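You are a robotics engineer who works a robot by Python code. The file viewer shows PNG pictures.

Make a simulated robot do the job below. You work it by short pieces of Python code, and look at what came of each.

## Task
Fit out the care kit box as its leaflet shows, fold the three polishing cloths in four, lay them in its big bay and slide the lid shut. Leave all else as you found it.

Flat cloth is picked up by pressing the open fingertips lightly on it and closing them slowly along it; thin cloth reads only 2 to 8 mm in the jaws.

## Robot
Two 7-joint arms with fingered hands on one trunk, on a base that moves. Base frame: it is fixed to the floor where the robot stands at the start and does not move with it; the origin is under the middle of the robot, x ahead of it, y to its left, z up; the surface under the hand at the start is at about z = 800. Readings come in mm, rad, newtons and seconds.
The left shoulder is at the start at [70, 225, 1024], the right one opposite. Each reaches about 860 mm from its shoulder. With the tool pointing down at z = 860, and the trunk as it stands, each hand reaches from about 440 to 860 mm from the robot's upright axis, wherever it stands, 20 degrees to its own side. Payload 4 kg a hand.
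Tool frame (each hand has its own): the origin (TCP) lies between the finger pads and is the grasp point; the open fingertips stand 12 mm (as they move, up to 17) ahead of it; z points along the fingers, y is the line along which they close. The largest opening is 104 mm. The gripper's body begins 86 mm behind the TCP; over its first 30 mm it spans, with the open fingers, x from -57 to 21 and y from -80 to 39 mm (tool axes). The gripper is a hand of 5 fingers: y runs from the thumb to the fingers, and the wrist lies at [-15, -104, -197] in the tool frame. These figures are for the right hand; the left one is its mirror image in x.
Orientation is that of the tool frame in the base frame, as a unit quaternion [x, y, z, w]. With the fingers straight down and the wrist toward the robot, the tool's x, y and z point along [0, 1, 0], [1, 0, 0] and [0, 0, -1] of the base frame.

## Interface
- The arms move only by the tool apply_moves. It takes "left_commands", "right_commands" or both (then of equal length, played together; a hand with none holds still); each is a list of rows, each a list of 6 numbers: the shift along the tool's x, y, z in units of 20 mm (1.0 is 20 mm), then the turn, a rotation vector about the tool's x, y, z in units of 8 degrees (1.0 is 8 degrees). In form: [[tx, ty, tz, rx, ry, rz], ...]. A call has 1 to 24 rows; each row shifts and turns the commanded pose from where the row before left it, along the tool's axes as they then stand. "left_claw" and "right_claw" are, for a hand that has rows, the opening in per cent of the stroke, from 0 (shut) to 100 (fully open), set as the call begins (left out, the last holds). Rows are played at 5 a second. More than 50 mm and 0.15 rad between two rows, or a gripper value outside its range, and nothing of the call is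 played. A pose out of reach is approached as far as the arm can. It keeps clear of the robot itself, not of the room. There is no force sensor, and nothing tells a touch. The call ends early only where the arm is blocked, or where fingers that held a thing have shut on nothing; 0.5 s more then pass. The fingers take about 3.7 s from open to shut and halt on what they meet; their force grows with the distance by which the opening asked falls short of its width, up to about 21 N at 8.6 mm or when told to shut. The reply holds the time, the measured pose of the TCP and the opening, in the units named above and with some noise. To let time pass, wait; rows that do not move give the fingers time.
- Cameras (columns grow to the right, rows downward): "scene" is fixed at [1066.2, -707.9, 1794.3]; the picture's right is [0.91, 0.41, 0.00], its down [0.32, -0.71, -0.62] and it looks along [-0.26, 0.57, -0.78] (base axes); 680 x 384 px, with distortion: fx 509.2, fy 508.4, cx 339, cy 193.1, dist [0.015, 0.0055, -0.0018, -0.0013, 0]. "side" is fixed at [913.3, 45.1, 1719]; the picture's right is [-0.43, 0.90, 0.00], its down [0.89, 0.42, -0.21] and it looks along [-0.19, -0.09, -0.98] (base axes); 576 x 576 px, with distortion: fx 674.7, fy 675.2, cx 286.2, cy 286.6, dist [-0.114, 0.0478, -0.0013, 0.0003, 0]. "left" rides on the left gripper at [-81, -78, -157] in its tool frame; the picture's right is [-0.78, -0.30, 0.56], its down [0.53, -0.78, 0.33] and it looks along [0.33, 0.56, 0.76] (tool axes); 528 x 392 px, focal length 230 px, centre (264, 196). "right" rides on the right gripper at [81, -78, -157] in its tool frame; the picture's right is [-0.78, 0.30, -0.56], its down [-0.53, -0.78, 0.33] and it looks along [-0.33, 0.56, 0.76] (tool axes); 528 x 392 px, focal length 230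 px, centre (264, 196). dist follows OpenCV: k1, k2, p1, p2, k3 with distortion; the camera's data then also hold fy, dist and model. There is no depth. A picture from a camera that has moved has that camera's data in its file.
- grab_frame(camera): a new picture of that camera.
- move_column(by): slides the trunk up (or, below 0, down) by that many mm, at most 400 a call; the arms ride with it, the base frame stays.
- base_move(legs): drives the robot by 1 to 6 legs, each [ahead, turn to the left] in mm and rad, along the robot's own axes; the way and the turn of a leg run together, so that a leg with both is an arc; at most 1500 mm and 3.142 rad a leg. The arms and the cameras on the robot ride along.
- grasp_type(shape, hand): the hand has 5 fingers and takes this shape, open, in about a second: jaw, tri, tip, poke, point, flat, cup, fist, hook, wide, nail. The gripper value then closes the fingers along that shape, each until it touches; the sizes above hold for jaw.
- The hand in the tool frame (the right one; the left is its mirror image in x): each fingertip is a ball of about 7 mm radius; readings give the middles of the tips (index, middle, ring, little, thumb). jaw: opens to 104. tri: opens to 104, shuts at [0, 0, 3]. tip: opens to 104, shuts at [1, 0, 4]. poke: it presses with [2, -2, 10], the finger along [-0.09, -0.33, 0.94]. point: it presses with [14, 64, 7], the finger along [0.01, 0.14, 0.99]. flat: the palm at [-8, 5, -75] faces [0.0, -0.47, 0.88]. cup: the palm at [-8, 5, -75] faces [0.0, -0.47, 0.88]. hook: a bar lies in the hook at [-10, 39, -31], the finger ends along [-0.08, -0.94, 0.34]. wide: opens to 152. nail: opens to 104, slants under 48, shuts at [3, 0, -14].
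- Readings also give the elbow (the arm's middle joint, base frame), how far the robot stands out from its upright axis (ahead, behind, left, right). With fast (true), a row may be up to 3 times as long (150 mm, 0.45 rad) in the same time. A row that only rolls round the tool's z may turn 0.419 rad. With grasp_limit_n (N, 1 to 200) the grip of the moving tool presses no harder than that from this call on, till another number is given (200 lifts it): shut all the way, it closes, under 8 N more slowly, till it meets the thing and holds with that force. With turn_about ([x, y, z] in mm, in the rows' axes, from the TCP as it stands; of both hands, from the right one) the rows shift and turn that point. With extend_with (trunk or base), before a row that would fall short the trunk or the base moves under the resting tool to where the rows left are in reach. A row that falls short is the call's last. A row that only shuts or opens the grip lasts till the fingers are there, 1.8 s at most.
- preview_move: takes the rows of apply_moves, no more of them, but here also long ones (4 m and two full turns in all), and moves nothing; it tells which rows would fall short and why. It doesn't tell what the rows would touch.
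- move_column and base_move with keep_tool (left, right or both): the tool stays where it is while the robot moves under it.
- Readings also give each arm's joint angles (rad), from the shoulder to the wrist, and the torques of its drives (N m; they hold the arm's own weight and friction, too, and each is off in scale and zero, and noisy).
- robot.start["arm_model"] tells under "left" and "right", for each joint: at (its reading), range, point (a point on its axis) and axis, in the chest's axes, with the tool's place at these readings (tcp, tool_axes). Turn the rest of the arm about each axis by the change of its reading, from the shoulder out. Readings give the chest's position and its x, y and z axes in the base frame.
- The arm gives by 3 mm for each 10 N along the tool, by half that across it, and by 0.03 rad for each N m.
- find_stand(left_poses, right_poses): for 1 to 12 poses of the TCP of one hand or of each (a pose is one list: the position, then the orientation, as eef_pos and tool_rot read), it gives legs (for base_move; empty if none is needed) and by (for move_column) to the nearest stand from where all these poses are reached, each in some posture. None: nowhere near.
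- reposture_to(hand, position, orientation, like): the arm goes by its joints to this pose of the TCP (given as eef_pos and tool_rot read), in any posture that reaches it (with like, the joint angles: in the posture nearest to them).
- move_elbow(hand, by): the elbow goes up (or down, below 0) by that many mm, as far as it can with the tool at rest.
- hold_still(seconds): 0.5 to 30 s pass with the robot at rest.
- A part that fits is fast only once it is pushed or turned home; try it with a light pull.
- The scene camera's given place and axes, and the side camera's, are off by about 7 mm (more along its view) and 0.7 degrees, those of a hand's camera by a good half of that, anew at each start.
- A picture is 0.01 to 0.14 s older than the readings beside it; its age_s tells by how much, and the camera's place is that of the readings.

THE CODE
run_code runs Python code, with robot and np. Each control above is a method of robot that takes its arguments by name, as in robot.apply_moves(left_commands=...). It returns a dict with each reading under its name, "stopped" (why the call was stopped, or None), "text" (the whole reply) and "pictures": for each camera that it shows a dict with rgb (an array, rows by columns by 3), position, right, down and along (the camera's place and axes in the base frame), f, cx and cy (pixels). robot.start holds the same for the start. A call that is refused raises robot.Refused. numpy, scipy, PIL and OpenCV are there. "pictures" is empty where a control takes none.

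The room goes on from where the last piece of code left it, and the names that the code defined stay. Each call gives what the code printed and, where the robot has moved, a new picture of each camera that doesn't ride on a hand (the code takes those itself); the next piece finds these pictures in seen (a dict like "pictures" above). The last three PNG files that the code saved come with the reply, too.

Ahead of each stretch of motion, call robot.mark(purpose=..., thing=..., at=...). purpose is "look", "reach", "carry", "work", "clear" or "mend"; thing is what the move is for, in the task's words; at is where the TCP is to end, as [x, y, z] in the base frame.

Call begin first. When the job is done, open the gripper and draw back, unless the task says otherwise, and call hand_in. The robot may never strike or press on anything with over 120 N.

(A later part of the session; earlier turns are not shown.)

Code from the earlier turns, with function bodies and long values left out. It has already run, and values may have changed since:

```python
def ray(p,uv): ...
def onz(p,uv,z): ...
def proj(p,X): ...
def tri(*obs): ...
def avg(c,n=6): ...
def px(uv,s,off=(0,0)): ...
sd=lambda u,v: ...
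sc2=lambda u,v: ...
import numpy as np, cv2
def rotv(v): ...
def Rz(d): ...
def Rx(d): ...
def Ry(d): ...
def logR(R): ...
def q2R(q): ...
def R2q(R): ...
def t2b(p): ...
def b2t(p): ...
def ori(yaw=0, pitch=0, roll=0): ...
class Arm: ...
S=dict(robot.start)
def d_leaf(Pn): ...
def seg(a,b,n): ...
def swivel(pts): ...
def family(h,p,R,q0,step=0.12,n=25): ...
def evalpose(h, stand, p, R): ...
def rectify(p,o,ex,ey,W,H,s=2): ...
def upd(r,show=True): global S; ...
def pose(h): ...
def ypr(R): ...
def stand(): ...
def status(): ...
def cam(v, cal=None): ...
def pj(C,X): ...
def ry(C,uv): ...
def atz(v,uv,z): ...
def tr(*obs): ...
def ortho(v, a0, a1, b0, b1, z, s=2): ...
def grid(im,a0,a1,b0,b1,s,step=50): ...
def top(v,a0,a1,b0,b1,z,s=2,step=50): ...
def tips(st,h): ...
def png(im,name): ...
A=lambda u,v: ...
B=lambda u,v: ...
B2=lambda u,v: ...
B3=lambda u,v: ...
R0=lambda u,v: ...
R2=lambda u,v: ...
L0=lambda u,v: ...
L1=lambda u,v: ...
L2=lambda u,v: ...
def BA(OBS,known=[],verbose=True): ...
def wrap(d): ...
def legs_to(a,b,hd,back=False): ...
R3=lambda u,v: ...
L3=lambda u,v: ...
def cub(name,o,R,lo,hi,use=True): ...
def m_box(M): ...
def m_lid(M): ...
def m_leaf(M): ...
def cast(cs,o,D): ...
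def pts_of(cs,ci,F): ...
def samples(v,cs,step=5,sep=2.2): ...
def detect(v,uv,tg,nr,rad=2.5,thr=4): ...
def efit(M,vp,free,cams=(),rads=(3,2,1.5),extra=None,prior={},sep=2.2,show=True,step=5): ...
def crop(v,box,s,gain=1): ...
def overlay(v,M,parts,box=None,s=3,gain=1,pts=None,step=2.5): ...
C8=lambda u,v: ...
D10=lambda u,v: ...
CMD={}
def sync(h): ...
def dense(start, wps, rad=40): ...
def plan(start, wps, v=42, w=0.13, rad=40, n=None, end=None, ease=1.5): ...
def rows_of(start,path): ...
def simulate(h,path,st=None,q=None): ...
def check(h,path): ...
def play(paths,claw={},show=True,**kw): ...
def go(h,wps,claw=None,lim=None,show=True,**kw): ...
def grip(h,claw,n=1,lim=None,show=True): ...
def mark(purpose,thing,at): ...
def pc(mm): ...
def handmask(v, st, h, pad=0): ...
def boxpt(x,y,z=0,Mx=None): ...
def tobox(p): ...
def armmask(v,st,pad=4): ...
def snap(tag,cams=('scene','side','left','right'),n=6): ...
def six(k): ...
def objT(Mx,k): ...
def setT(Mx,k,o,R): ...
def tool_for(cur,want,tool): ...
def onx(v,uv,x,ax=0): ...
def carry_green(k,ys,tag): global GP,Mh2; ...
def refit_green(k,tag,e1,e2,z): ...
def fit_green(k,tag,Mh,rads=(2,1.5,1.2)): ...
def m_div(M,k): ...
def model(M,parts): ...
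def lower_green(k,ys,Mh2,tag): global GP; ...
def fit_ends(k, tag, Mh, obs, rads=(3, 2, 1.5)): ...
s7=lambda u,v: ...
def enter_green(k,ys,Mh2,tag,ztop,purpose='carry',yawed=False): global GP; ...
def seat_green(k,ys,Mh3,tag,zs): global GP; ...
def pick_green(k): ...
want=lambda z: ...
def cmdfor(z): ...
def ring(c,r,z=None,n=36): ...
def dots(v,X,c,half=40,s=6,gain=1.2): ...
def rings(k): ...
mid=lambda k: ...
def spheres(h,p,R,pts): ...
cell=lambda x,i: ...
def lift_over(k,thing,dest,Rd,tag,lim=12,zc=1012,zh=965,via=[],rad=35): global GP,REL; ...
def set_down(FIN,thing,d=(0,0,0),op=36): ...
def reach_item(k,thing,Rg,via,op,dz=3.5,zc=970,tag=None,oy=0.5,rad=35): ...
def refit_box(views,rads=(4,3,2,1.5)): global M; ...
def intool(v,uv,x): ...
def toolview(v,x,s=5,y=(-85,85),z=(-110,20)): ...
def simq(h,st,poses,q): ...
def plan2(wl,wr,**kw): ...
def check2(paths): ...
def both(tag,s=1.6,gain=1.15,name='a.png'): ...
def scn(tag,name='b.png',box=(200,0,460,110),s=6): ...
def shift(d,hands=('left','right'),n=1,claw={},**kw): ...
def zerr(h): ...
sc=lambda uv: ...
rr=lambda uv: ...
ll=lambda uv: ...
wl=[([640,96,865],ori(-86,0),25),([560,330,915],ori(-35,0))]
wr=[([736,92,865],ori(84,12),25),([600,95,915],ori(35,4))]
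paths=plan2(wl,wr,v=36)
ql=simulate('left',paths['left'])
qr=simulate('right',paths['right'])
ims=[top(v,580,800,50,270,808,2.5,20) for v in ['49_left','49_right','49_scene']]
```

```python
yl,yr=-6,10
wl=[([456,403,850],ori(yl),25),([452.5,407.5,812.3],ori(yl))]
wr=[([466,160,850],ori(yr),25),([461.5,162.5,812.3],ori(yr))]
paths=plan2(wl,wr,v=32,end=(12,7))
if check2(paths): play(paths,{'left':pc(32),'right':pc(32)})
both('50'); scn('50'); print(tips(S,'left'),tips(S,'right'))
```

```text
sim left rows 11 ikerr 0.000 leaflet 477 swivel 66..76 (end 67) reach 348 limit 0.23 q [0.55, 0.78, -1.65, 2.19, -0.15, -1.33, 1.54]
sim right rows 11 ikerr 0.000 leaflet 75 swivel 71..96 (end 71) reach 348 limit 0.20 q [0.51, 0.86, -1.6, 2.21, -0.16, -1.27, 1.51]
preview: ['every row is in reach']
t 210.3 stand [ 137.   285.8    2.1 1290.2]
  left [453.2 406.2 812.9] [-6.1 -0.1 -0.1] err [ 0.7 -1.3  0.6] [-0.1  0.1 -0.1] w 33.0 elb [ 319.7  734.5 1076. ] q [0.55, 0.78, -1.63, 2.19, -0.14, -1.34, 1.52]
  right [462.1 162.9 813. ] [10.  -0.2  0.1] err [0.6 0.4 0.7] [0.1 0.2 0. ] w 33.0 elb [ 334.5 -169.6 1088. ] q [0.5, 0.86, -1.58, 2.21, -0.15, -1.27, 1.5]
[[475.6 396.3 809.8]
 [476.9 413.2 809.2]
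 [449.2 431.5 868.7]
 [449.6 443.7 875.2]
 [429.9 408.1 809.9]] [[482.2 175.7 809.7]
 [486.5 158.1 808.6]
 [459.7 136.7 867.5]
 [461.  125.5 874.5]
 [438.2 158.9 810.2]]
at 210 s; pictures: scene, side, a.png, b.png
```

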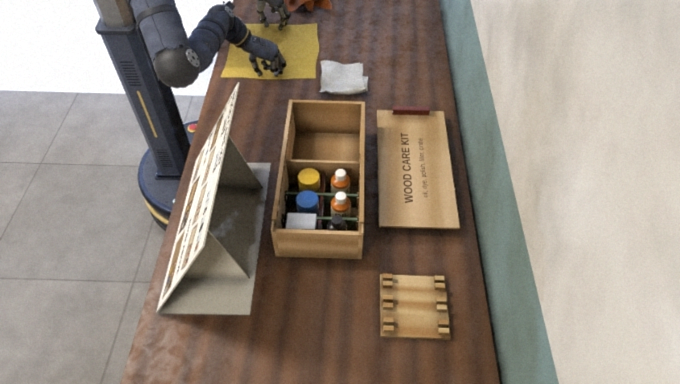

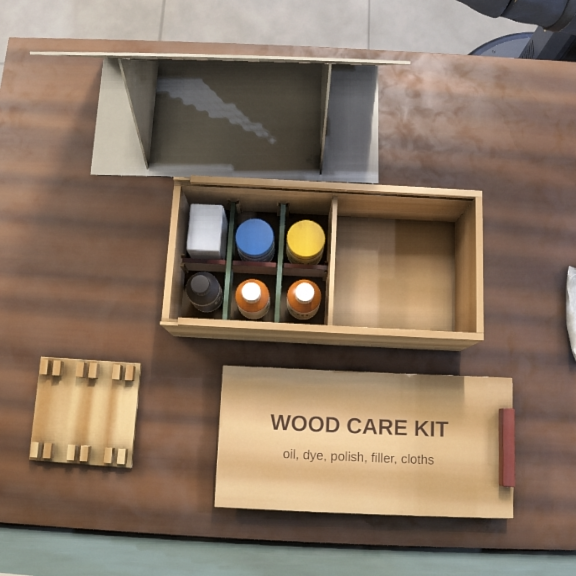

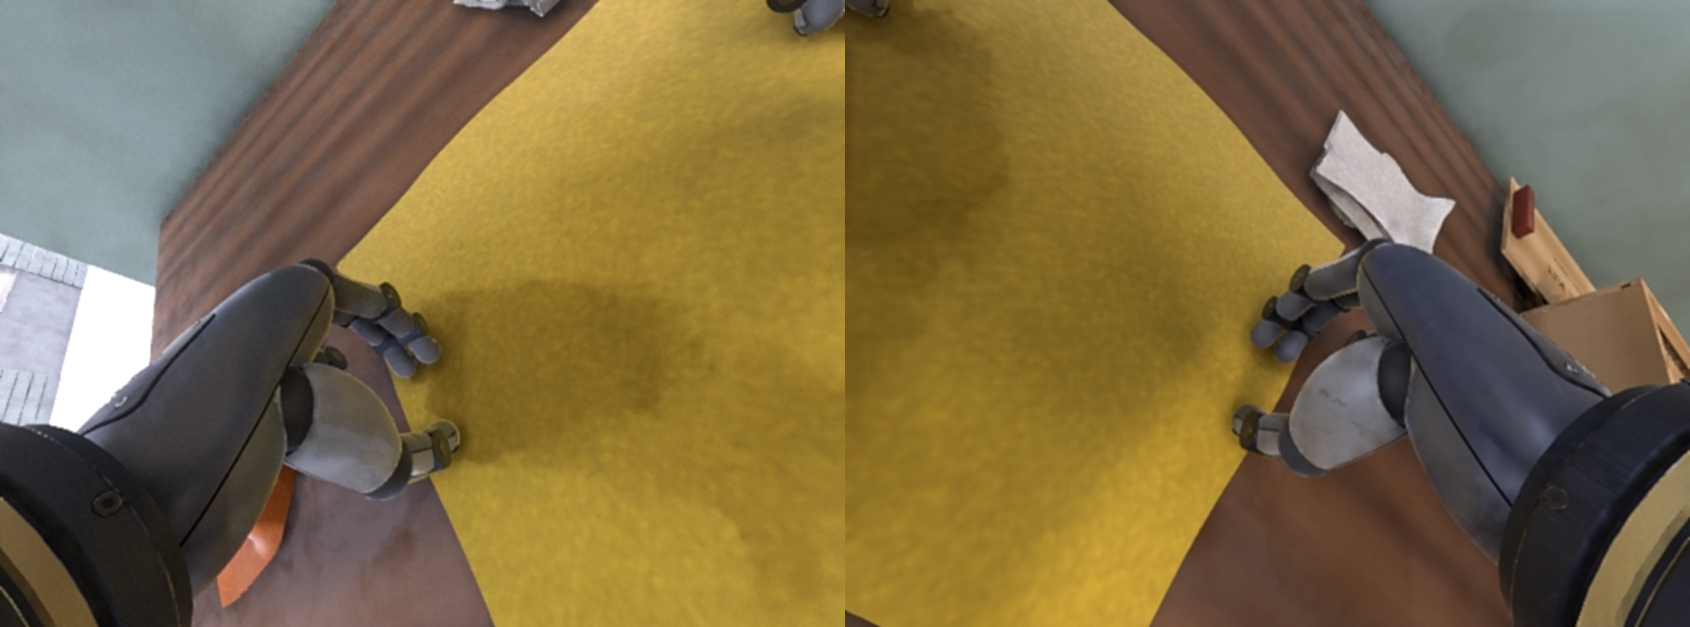

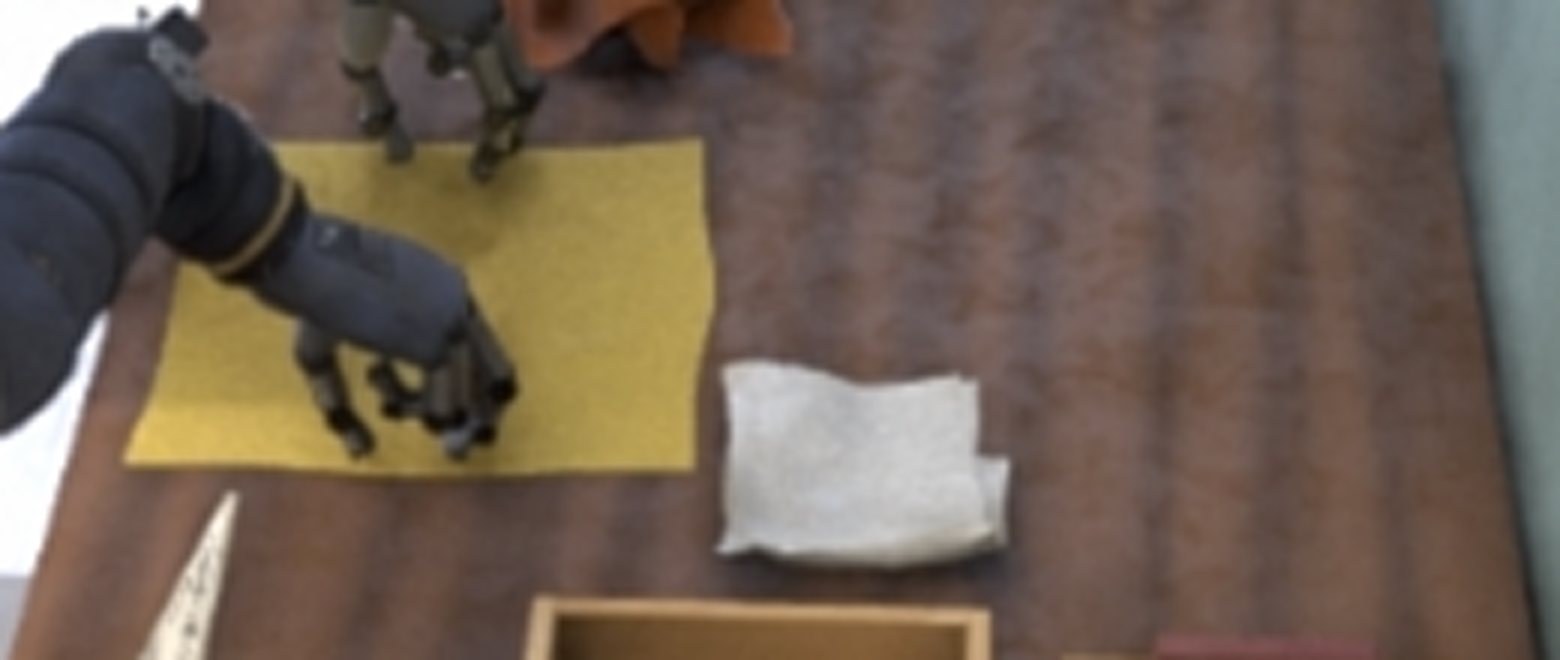

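```python
mark('work','yellow cloth',[585,285,958])
play({h:[(CMD[h][0]+[0,0,-2.2],CMD[h][1])]*8 for h in ('left','right')},{'left':0,'right':0})
both('51a')
shift([6,0,45],n=3)
both('51',name='c.png'); scn('51')
```

```text
t 212.4 stand [ 136.2  285.8    2.1 1290.3]
  left [452.3 405.2 813.5] [-6.2 -0.  -0.3] err [-0.2 -2.3  3.4] [-0.3  0.1 -0.2] w 0.0 elb [ 319.7  734.5 1076. ] q [0.55, 0.78, -1.63, 2.19, -0.14, -1.34, 1.52]
  right [462.1 164.8 813.7] [10.2 -0.1  0.2] err [0.6 2.3 3.6] [0.2 0.1 0.2] w 0.0 elb [ 334.9 -168.7 1088. ] q [0.5, 0.86, -1.58, 2.21, -0.15, -1.27, 1.5]
t 213.9 stand [ 137.3  285.9    2.1 1289.7]
  left [459.1 406.5 855.9] [-6.1 -0.2 -0.1] err [ 0.6 -1.   0.8] [-0.1  0.2 -0.1] w 0.0 elb [ 332.   740.3 1089. ] q [0.62, 0.8, -1.61, 2.31, -0.05, -1.43, 1.48]
  right [468.2 163.  855.8] [10.  -0.3 -0. ] err [0.7 0.5 0.7] [-0.1  0.3  0. ] w 0.0 elb [ 346.1 -175.5 1103. ] q [0.58, 0.89, -1.57, 2.33, -0.06, -1.36, 1.47]
at 215 s; pictures: scene, side, a.png, c.png, b.png
```

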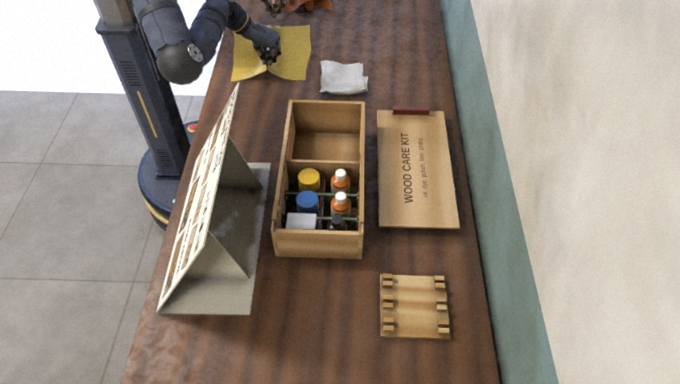

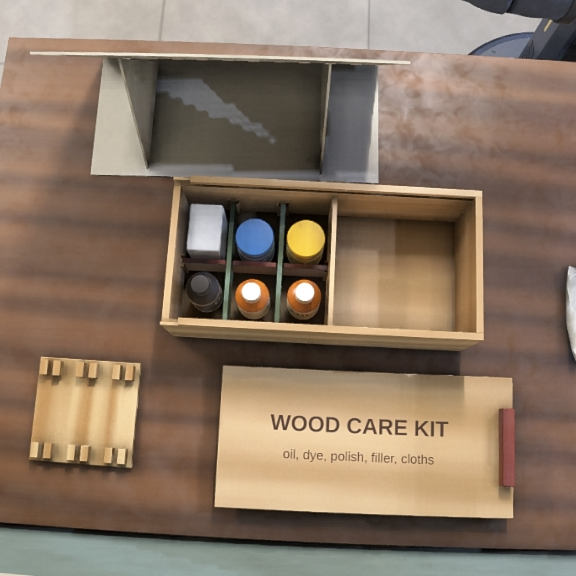

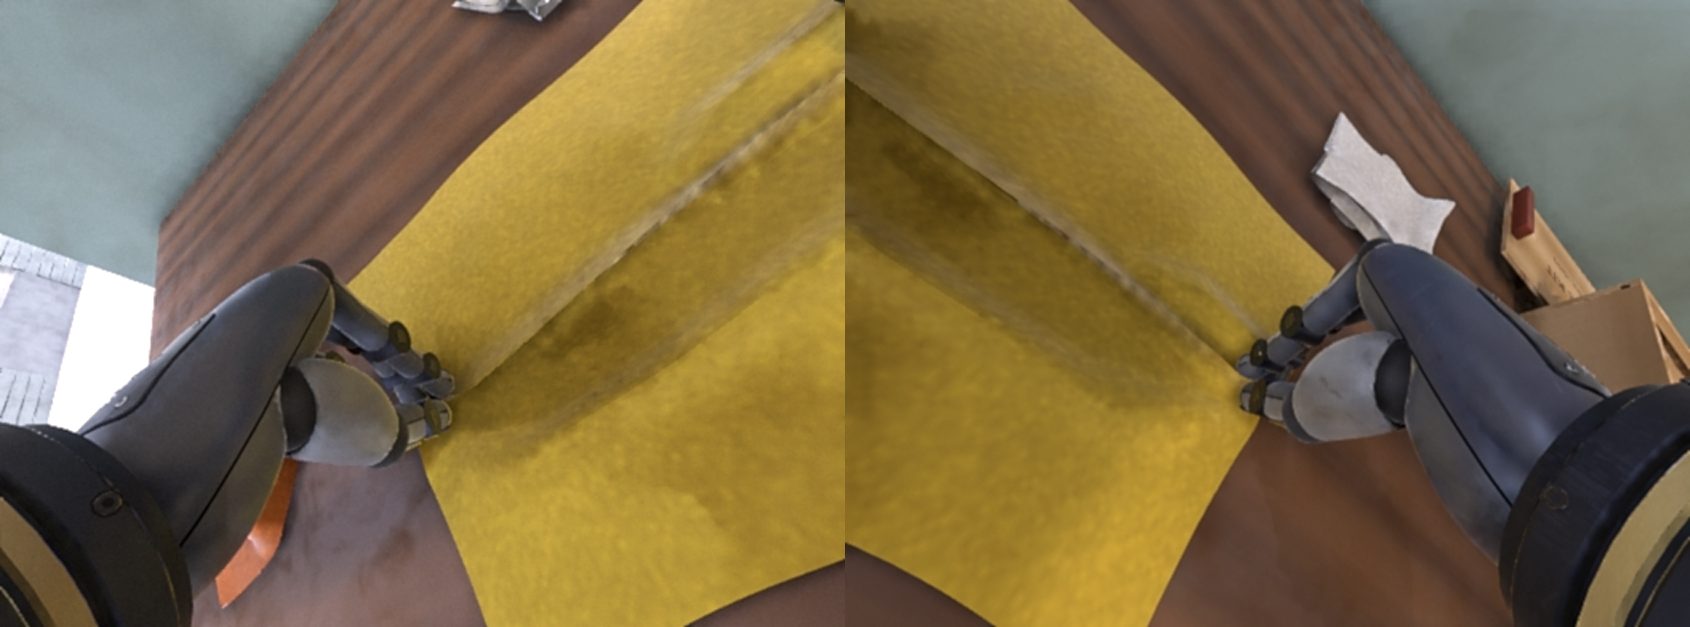

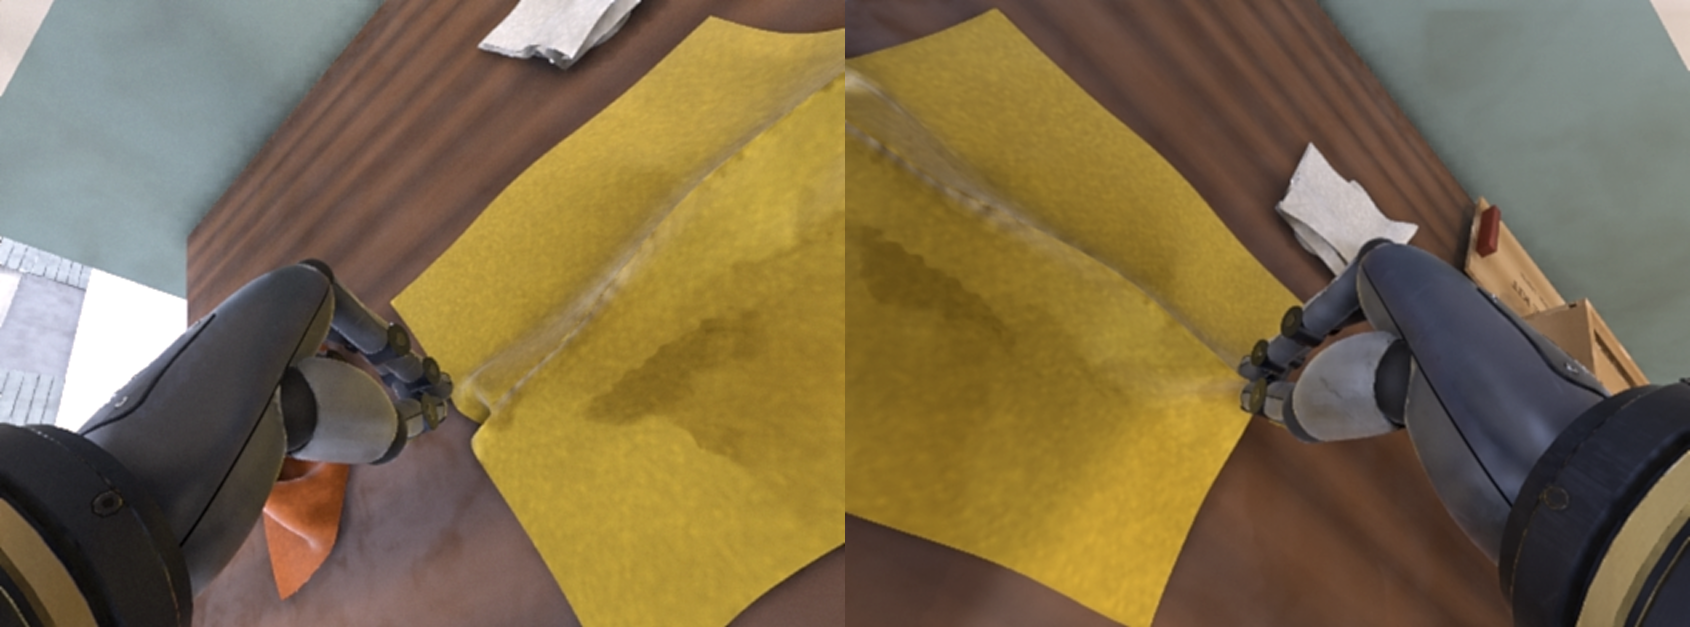

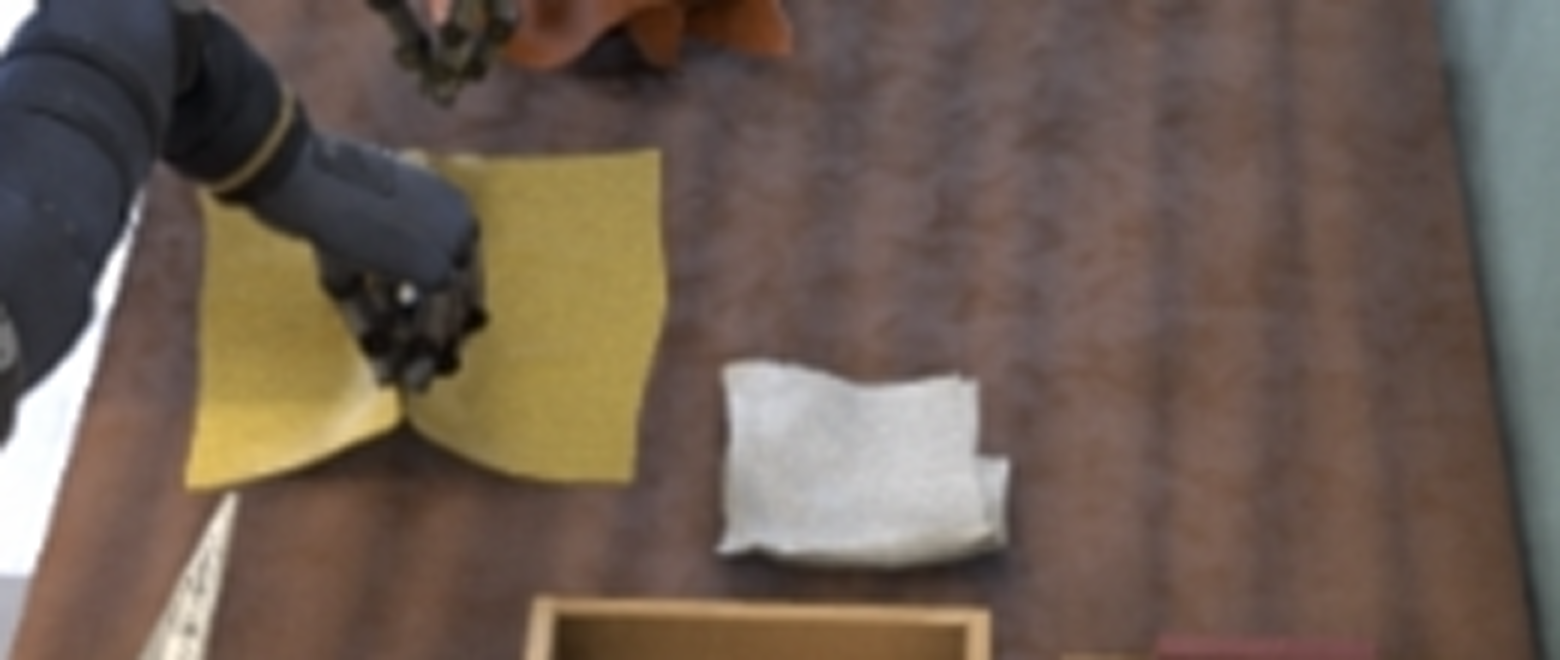

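```python
ims=[top(v,290,630,300,460,803,2.5,20) for v in ['51_left','51_right','51_scene']]
png(np.hstack(ims),'a.png')
png(crop('51_left',(220,150,420,330),5),'b.png')
print(atz('51_left',px((391,302),1.6,(0,0)),802),atz('51_scene',px((661,150),6,(200,0)),802),atz('51_scene',px((200,190),6,(200,0)),802))
```

```text
[571.1 424.1 802. ] [573.1 422.9 802. ] [325.2 376.9 802. ]
at 215 s; pictures: a.png, b.png
```

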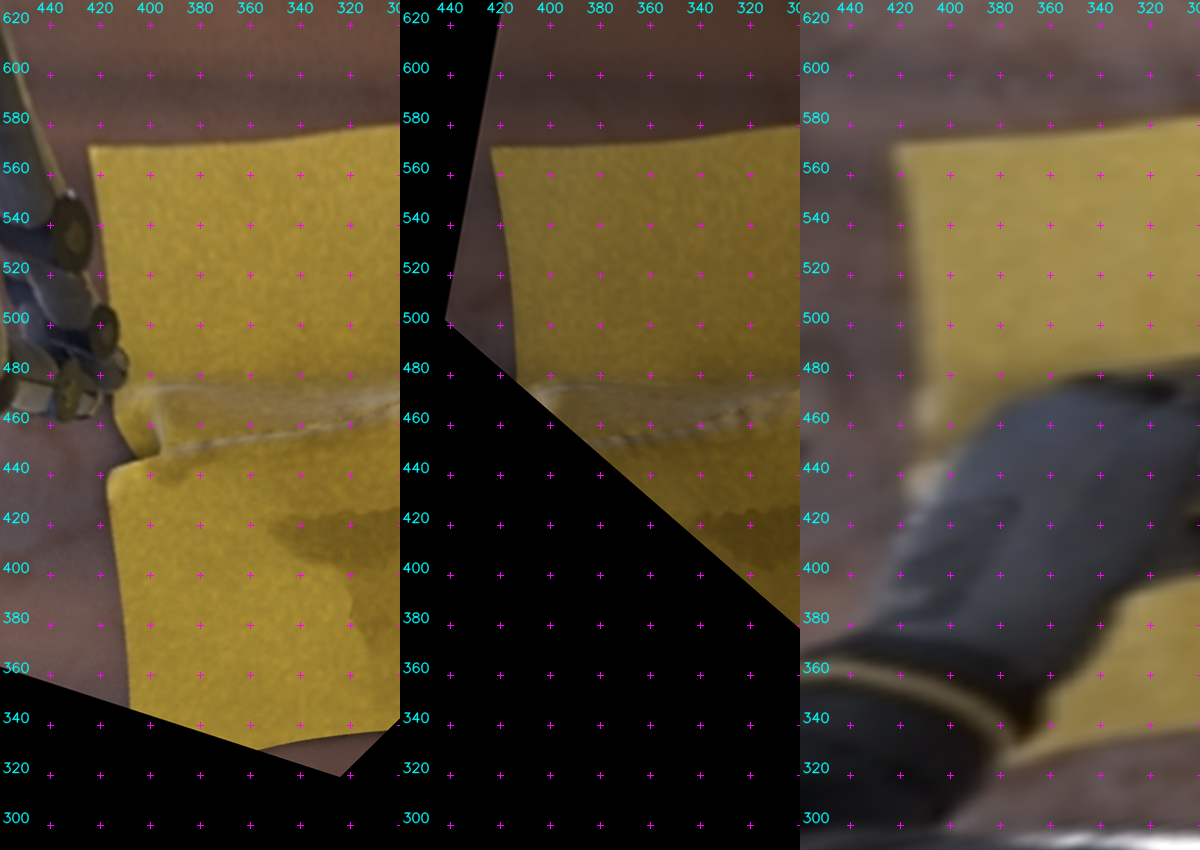

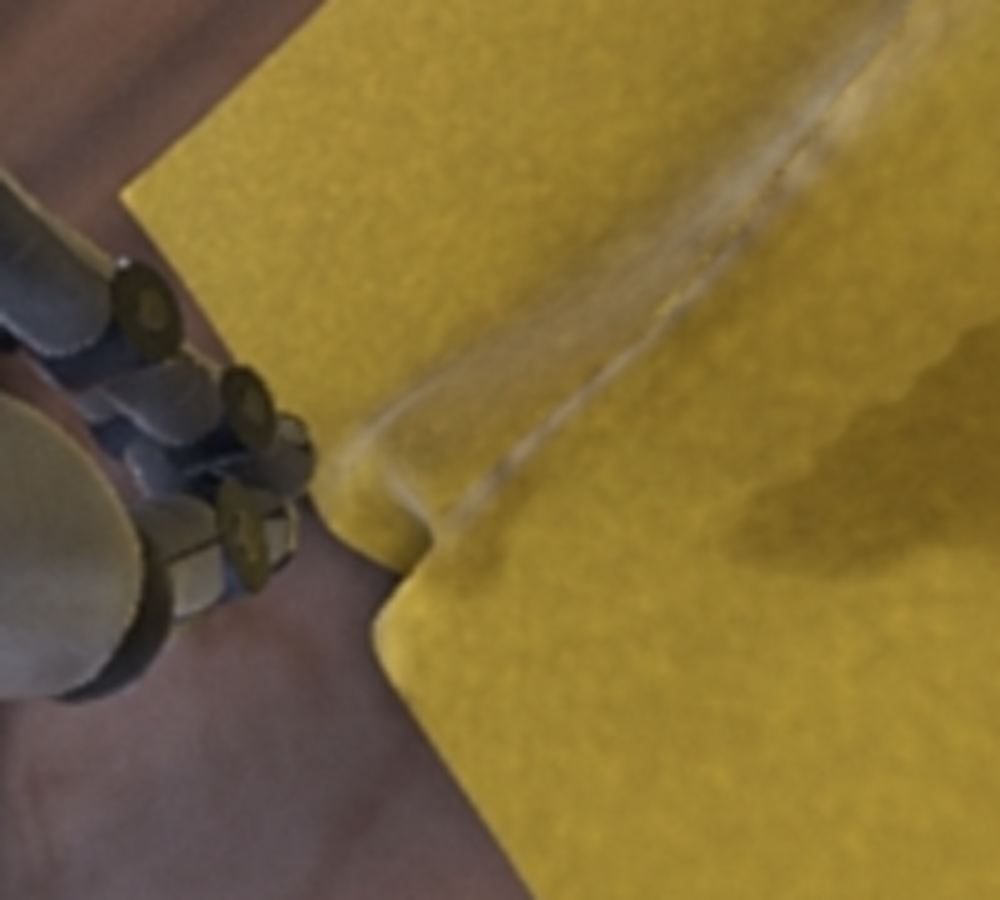

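```python
mark('mend','yellow cloth',[448,390,811])
path=plan(CMD['left'],[([449,391,842],ori(-8),15),([448,390.5,810.3],ori(-8))],v=7)
print(len(path)); 
if check('left',path): play({'left':path},{'left':pc(48)})
both('52a')
grip('left',0,n=9)
both('52',name='c.png'); scn('52'); print(tips(S,'left'))
```

```text
10
sim left rows 10 ikerr 0.000 leaflet 486 swivel 64..67 (end 64) reach 332 limit 0.21 q [0.55, 0.73, -1.66, 2.18, -0.15, -1.35, 1.52]
preview: every row is in reach
t 217.5 stand [ 136.5  285.8    2.1 1289.9]
  left [448.8 389.4 812.8] [-7.8  0.3 -0. ] err [ 0.8 -1.1  2.5] [-0.1 -0.3  0.2] w 47.4 elb [ 323.7  723.1 1067. ] q [0.54, 0.73, -1.65, 2.18, -0.16, -1.36, 1.51]
t 221.6 stand [ 136.5  285.7    2.1 1289.7]
  left [448.3 388.8 813.2] [-7.8  0.3 -0. ] err [ 0.3 -1.7  2.9] [-0.1 -0.3  0.2] w 0.0 elb [ 323.7  723.1 1067. ] q [0.54, 0.73, -1.65, 2.19, -0.16, -1.36, 1.51]
[[446.5 381.7 809.4]
 [448.6 396.1 809.3]
 [446.  414.6 877.8]
 [447.4 427.1 883.3]
 [435.5 391.2 808.7]]
at 222 s; pictures: scene, side, a.png, c.png, b.png
```

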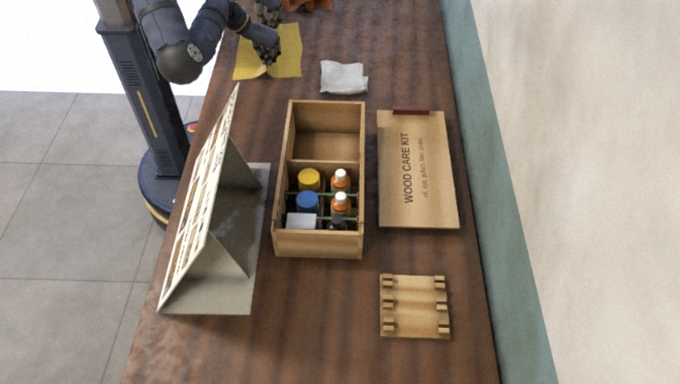

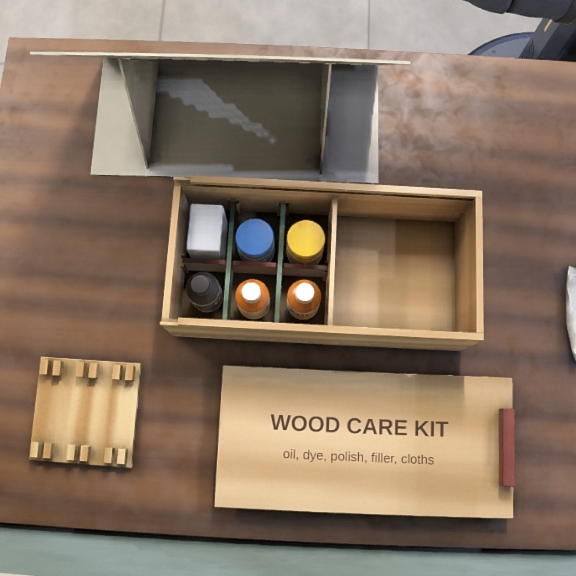

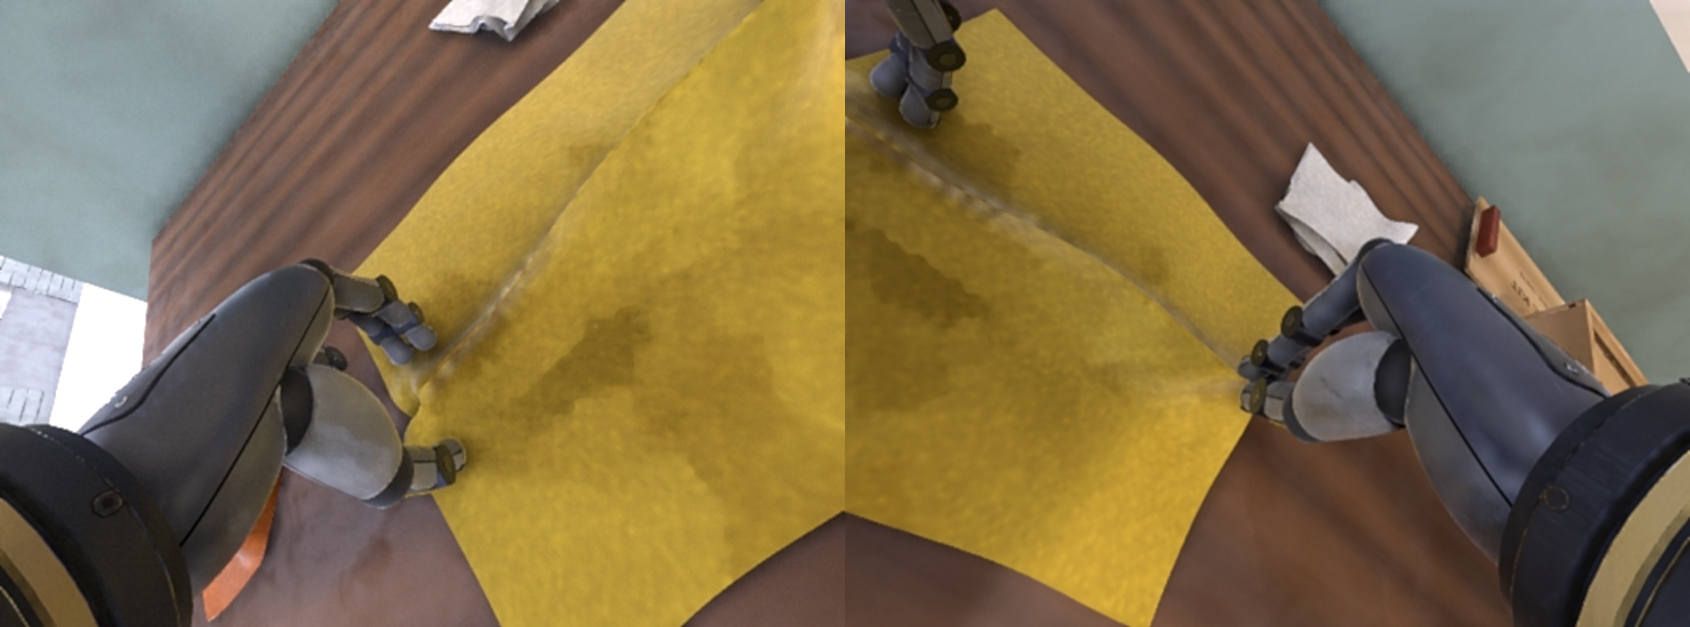

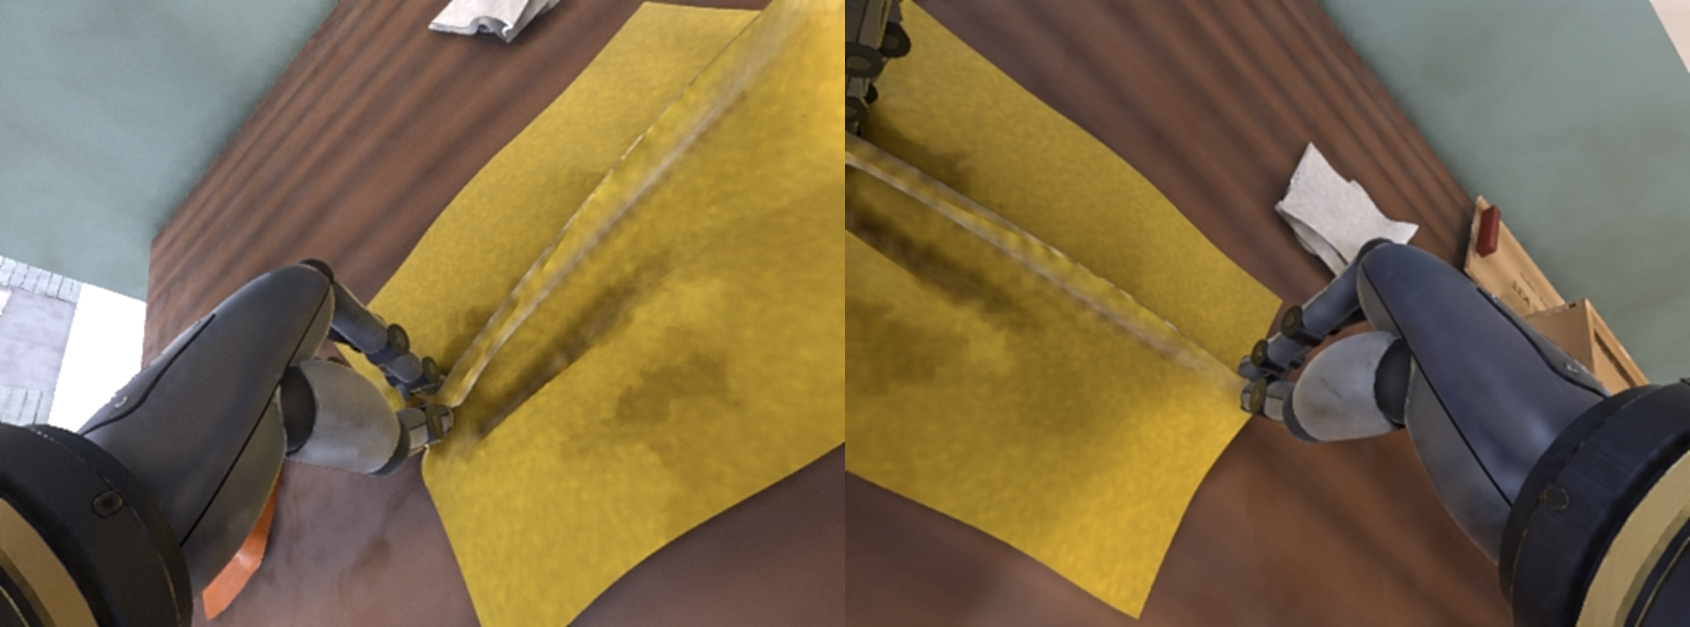

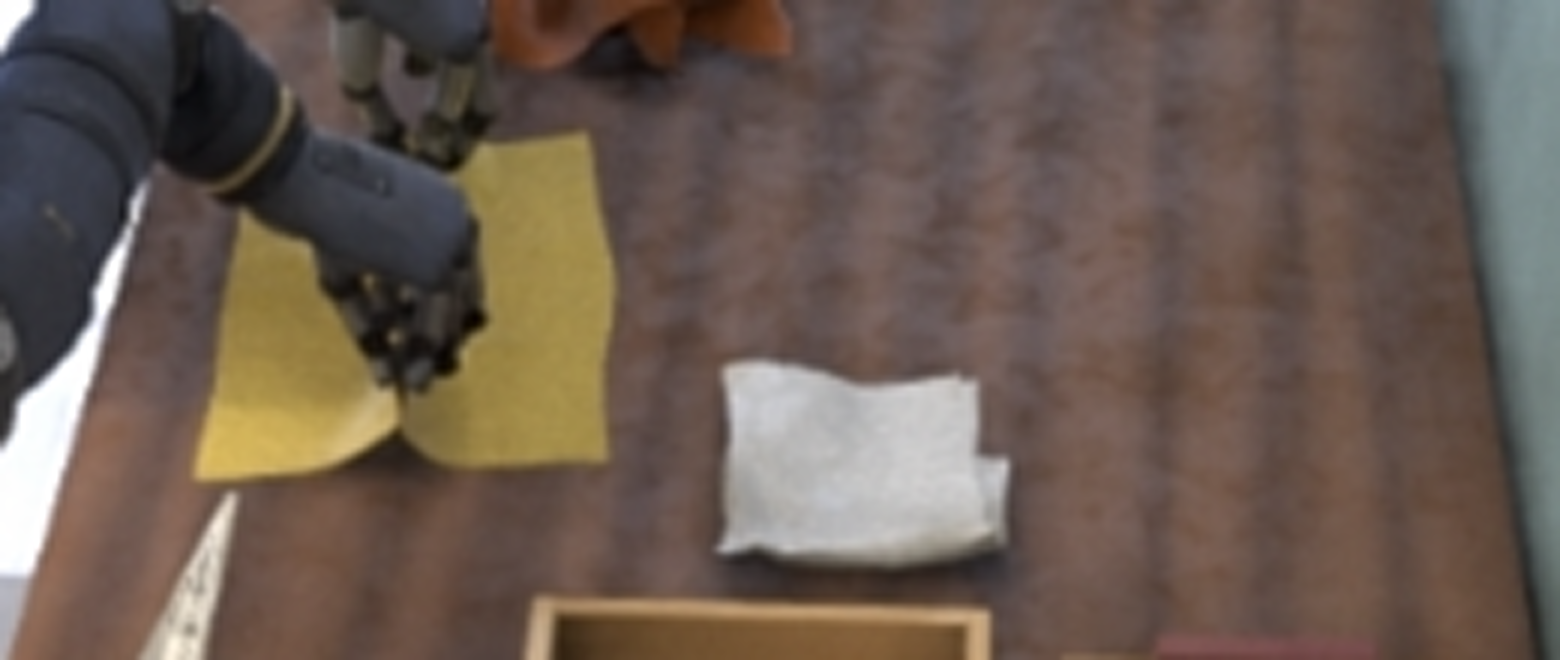

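```python
mark('work','yellow cloth',[590,277,958])
paths=plan2([([462,390.5,848],ori(-9),15),([495,390.5,880],ori(-10))],[([475,162.5,860],ori(10),15),([500,162,880],ori(10))],v=16)
if check2(paths): play(paths)
both('53'); scn('53')
```

```text
sim left rows 7 ikerr 0.000 leaflet 487 swivel 64..69 (end 69) reach 329 limit 0.23 q [0.71, 0.76, -1.54, 2.28, 0.1, -1.4, 1.38]
sim right rows 7 ikerr 0.000 leaflet 65 swivel 72..75 (end 75) reach 290 limit 0.18 q [0.67, 0.9, -1.51, 2.33, 0.08, -1.35, 1.41]
preview: ['every row is in reach']
t 223.5 stand [ 137.2  285.8    2.1 1290.2]
  left [495.2 389.7 880.2] [-9.7  0.1 -0.1] err [ 0.2 -0.8  0.2] [-0.1 -0.1  0.3] w 0.0 elb [ 359.1  730.  1100. ] q [0.72, 0.75, -1.56, 2.28, 0.1, -1.41, 1.4]
  right [500.6 162.7 880.5] [10.  -0.2  0.1] err [0.6 0.7 0.5] [0.1 0.2 0. ] w 0.0 elb [ 361.  -176.3 1116. ] q [0.66, 0.89, -1.5, 2.33, 0.08, -1.36, 1.4]
at 224 s; pictures: scene, side, a.png, b.png
```

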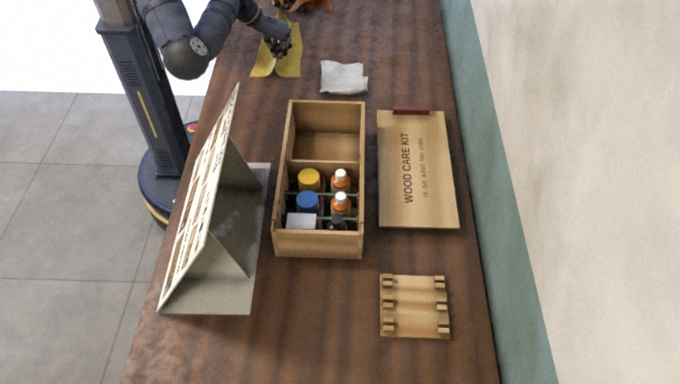

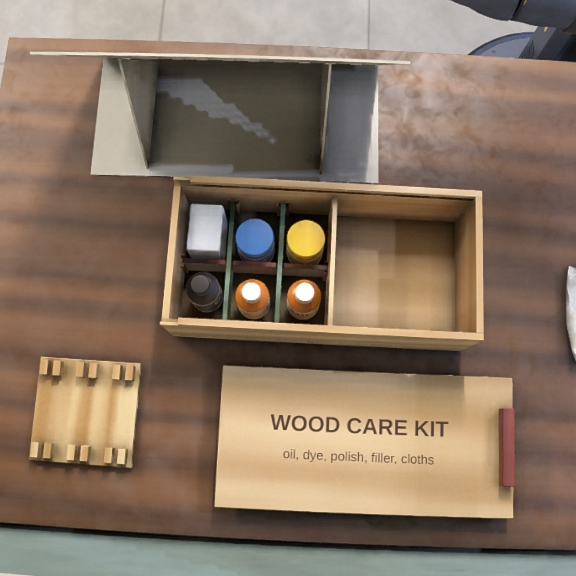

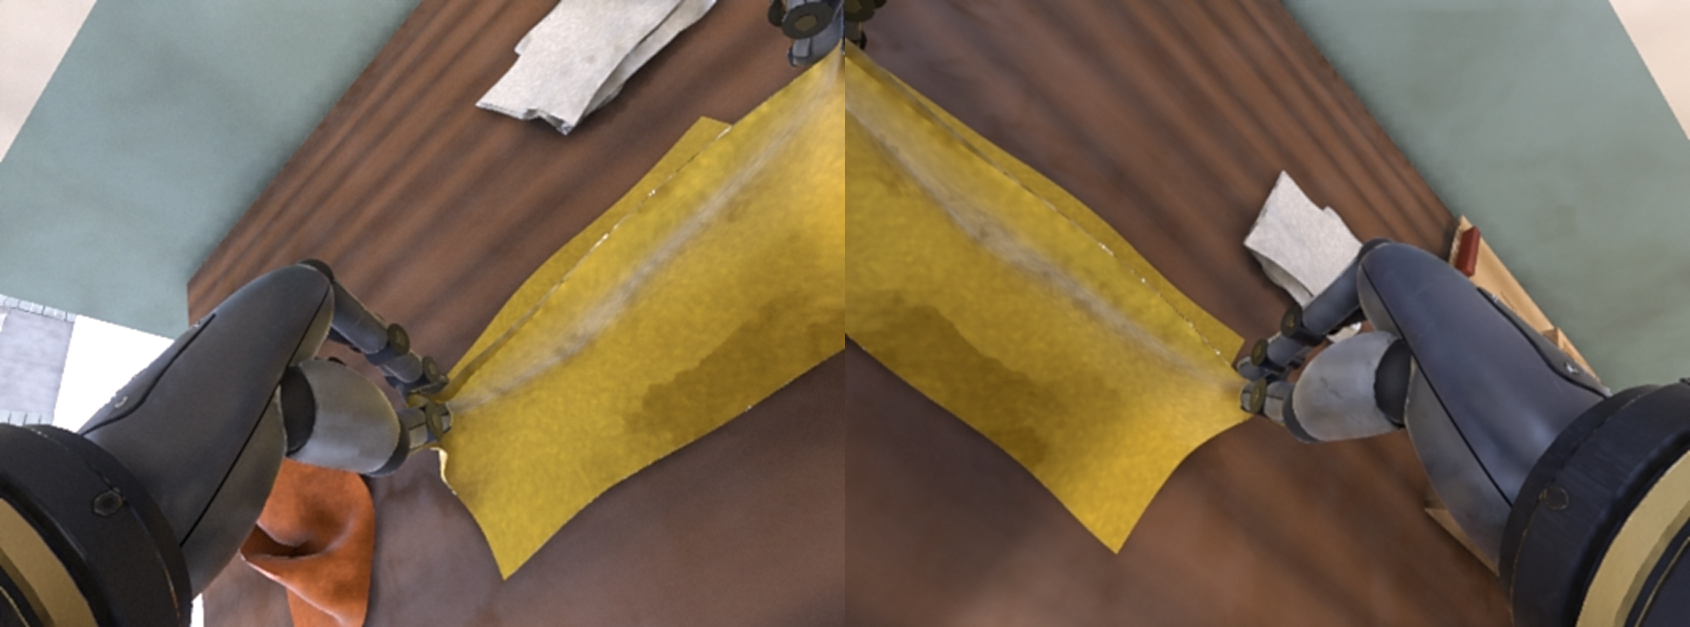

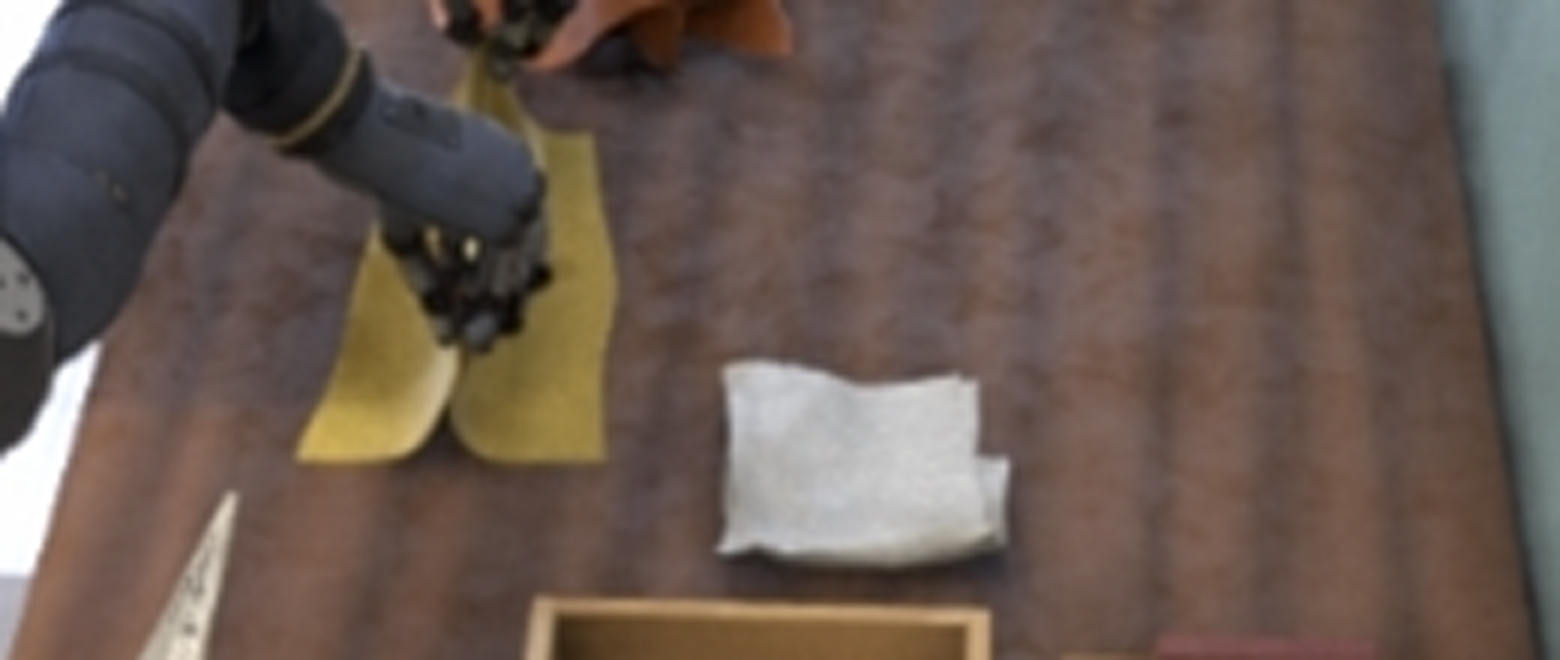

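```python
paths=plan2([([592,394,960],ori(-8))],[([593,160,960],ori(8))],v=25)
if check2(paths): play(paths)
both('54'); scn('54')
```

```text
sim left rows 7 ikerr 0.000 leaflet 487 swivel 70..73 (end 73) reach 333 limit 0.23 q [0.97, 0.72, -1.38, 2.18, 0.47, -1.42, 1.25]
sim right rows 7 ikerr 0.000 leaflet 55 swivel 75..76 (end 76) reach 314 limit 0.18 q [0.91, 0.86, -1.33, 2.24, 0.47, -1.39, 1.26]
preview: ['every row is in reach']
t 225.4 stand [ 137.   285.8    2.1 1290.5]
  left [592.5 392.6 959.9] [-8.2 -0.1 -0.1] err [ 0.5 -1.4 -0.1] [-0.1  0.1 -0.2] w 0.0 elb [ 409.   722.3 1144. ] q [0.96, 0.71, -1.38, 2.17, 0.47, -1.42, 1.24]
  right [593.6 160.8 960.8] [ 7.9 -0.2  0.1] err [0.6 0.8 0.8] [ 0.1  0.2 -0.1] w 0.0 elb [ 407.9 -167.6 1154. ] q [0.91, 0.86, -1.32, 2.24, 0.48, -1.39, 1.25]
at 226 s; pictures: scene, side, a.png, b.png
```

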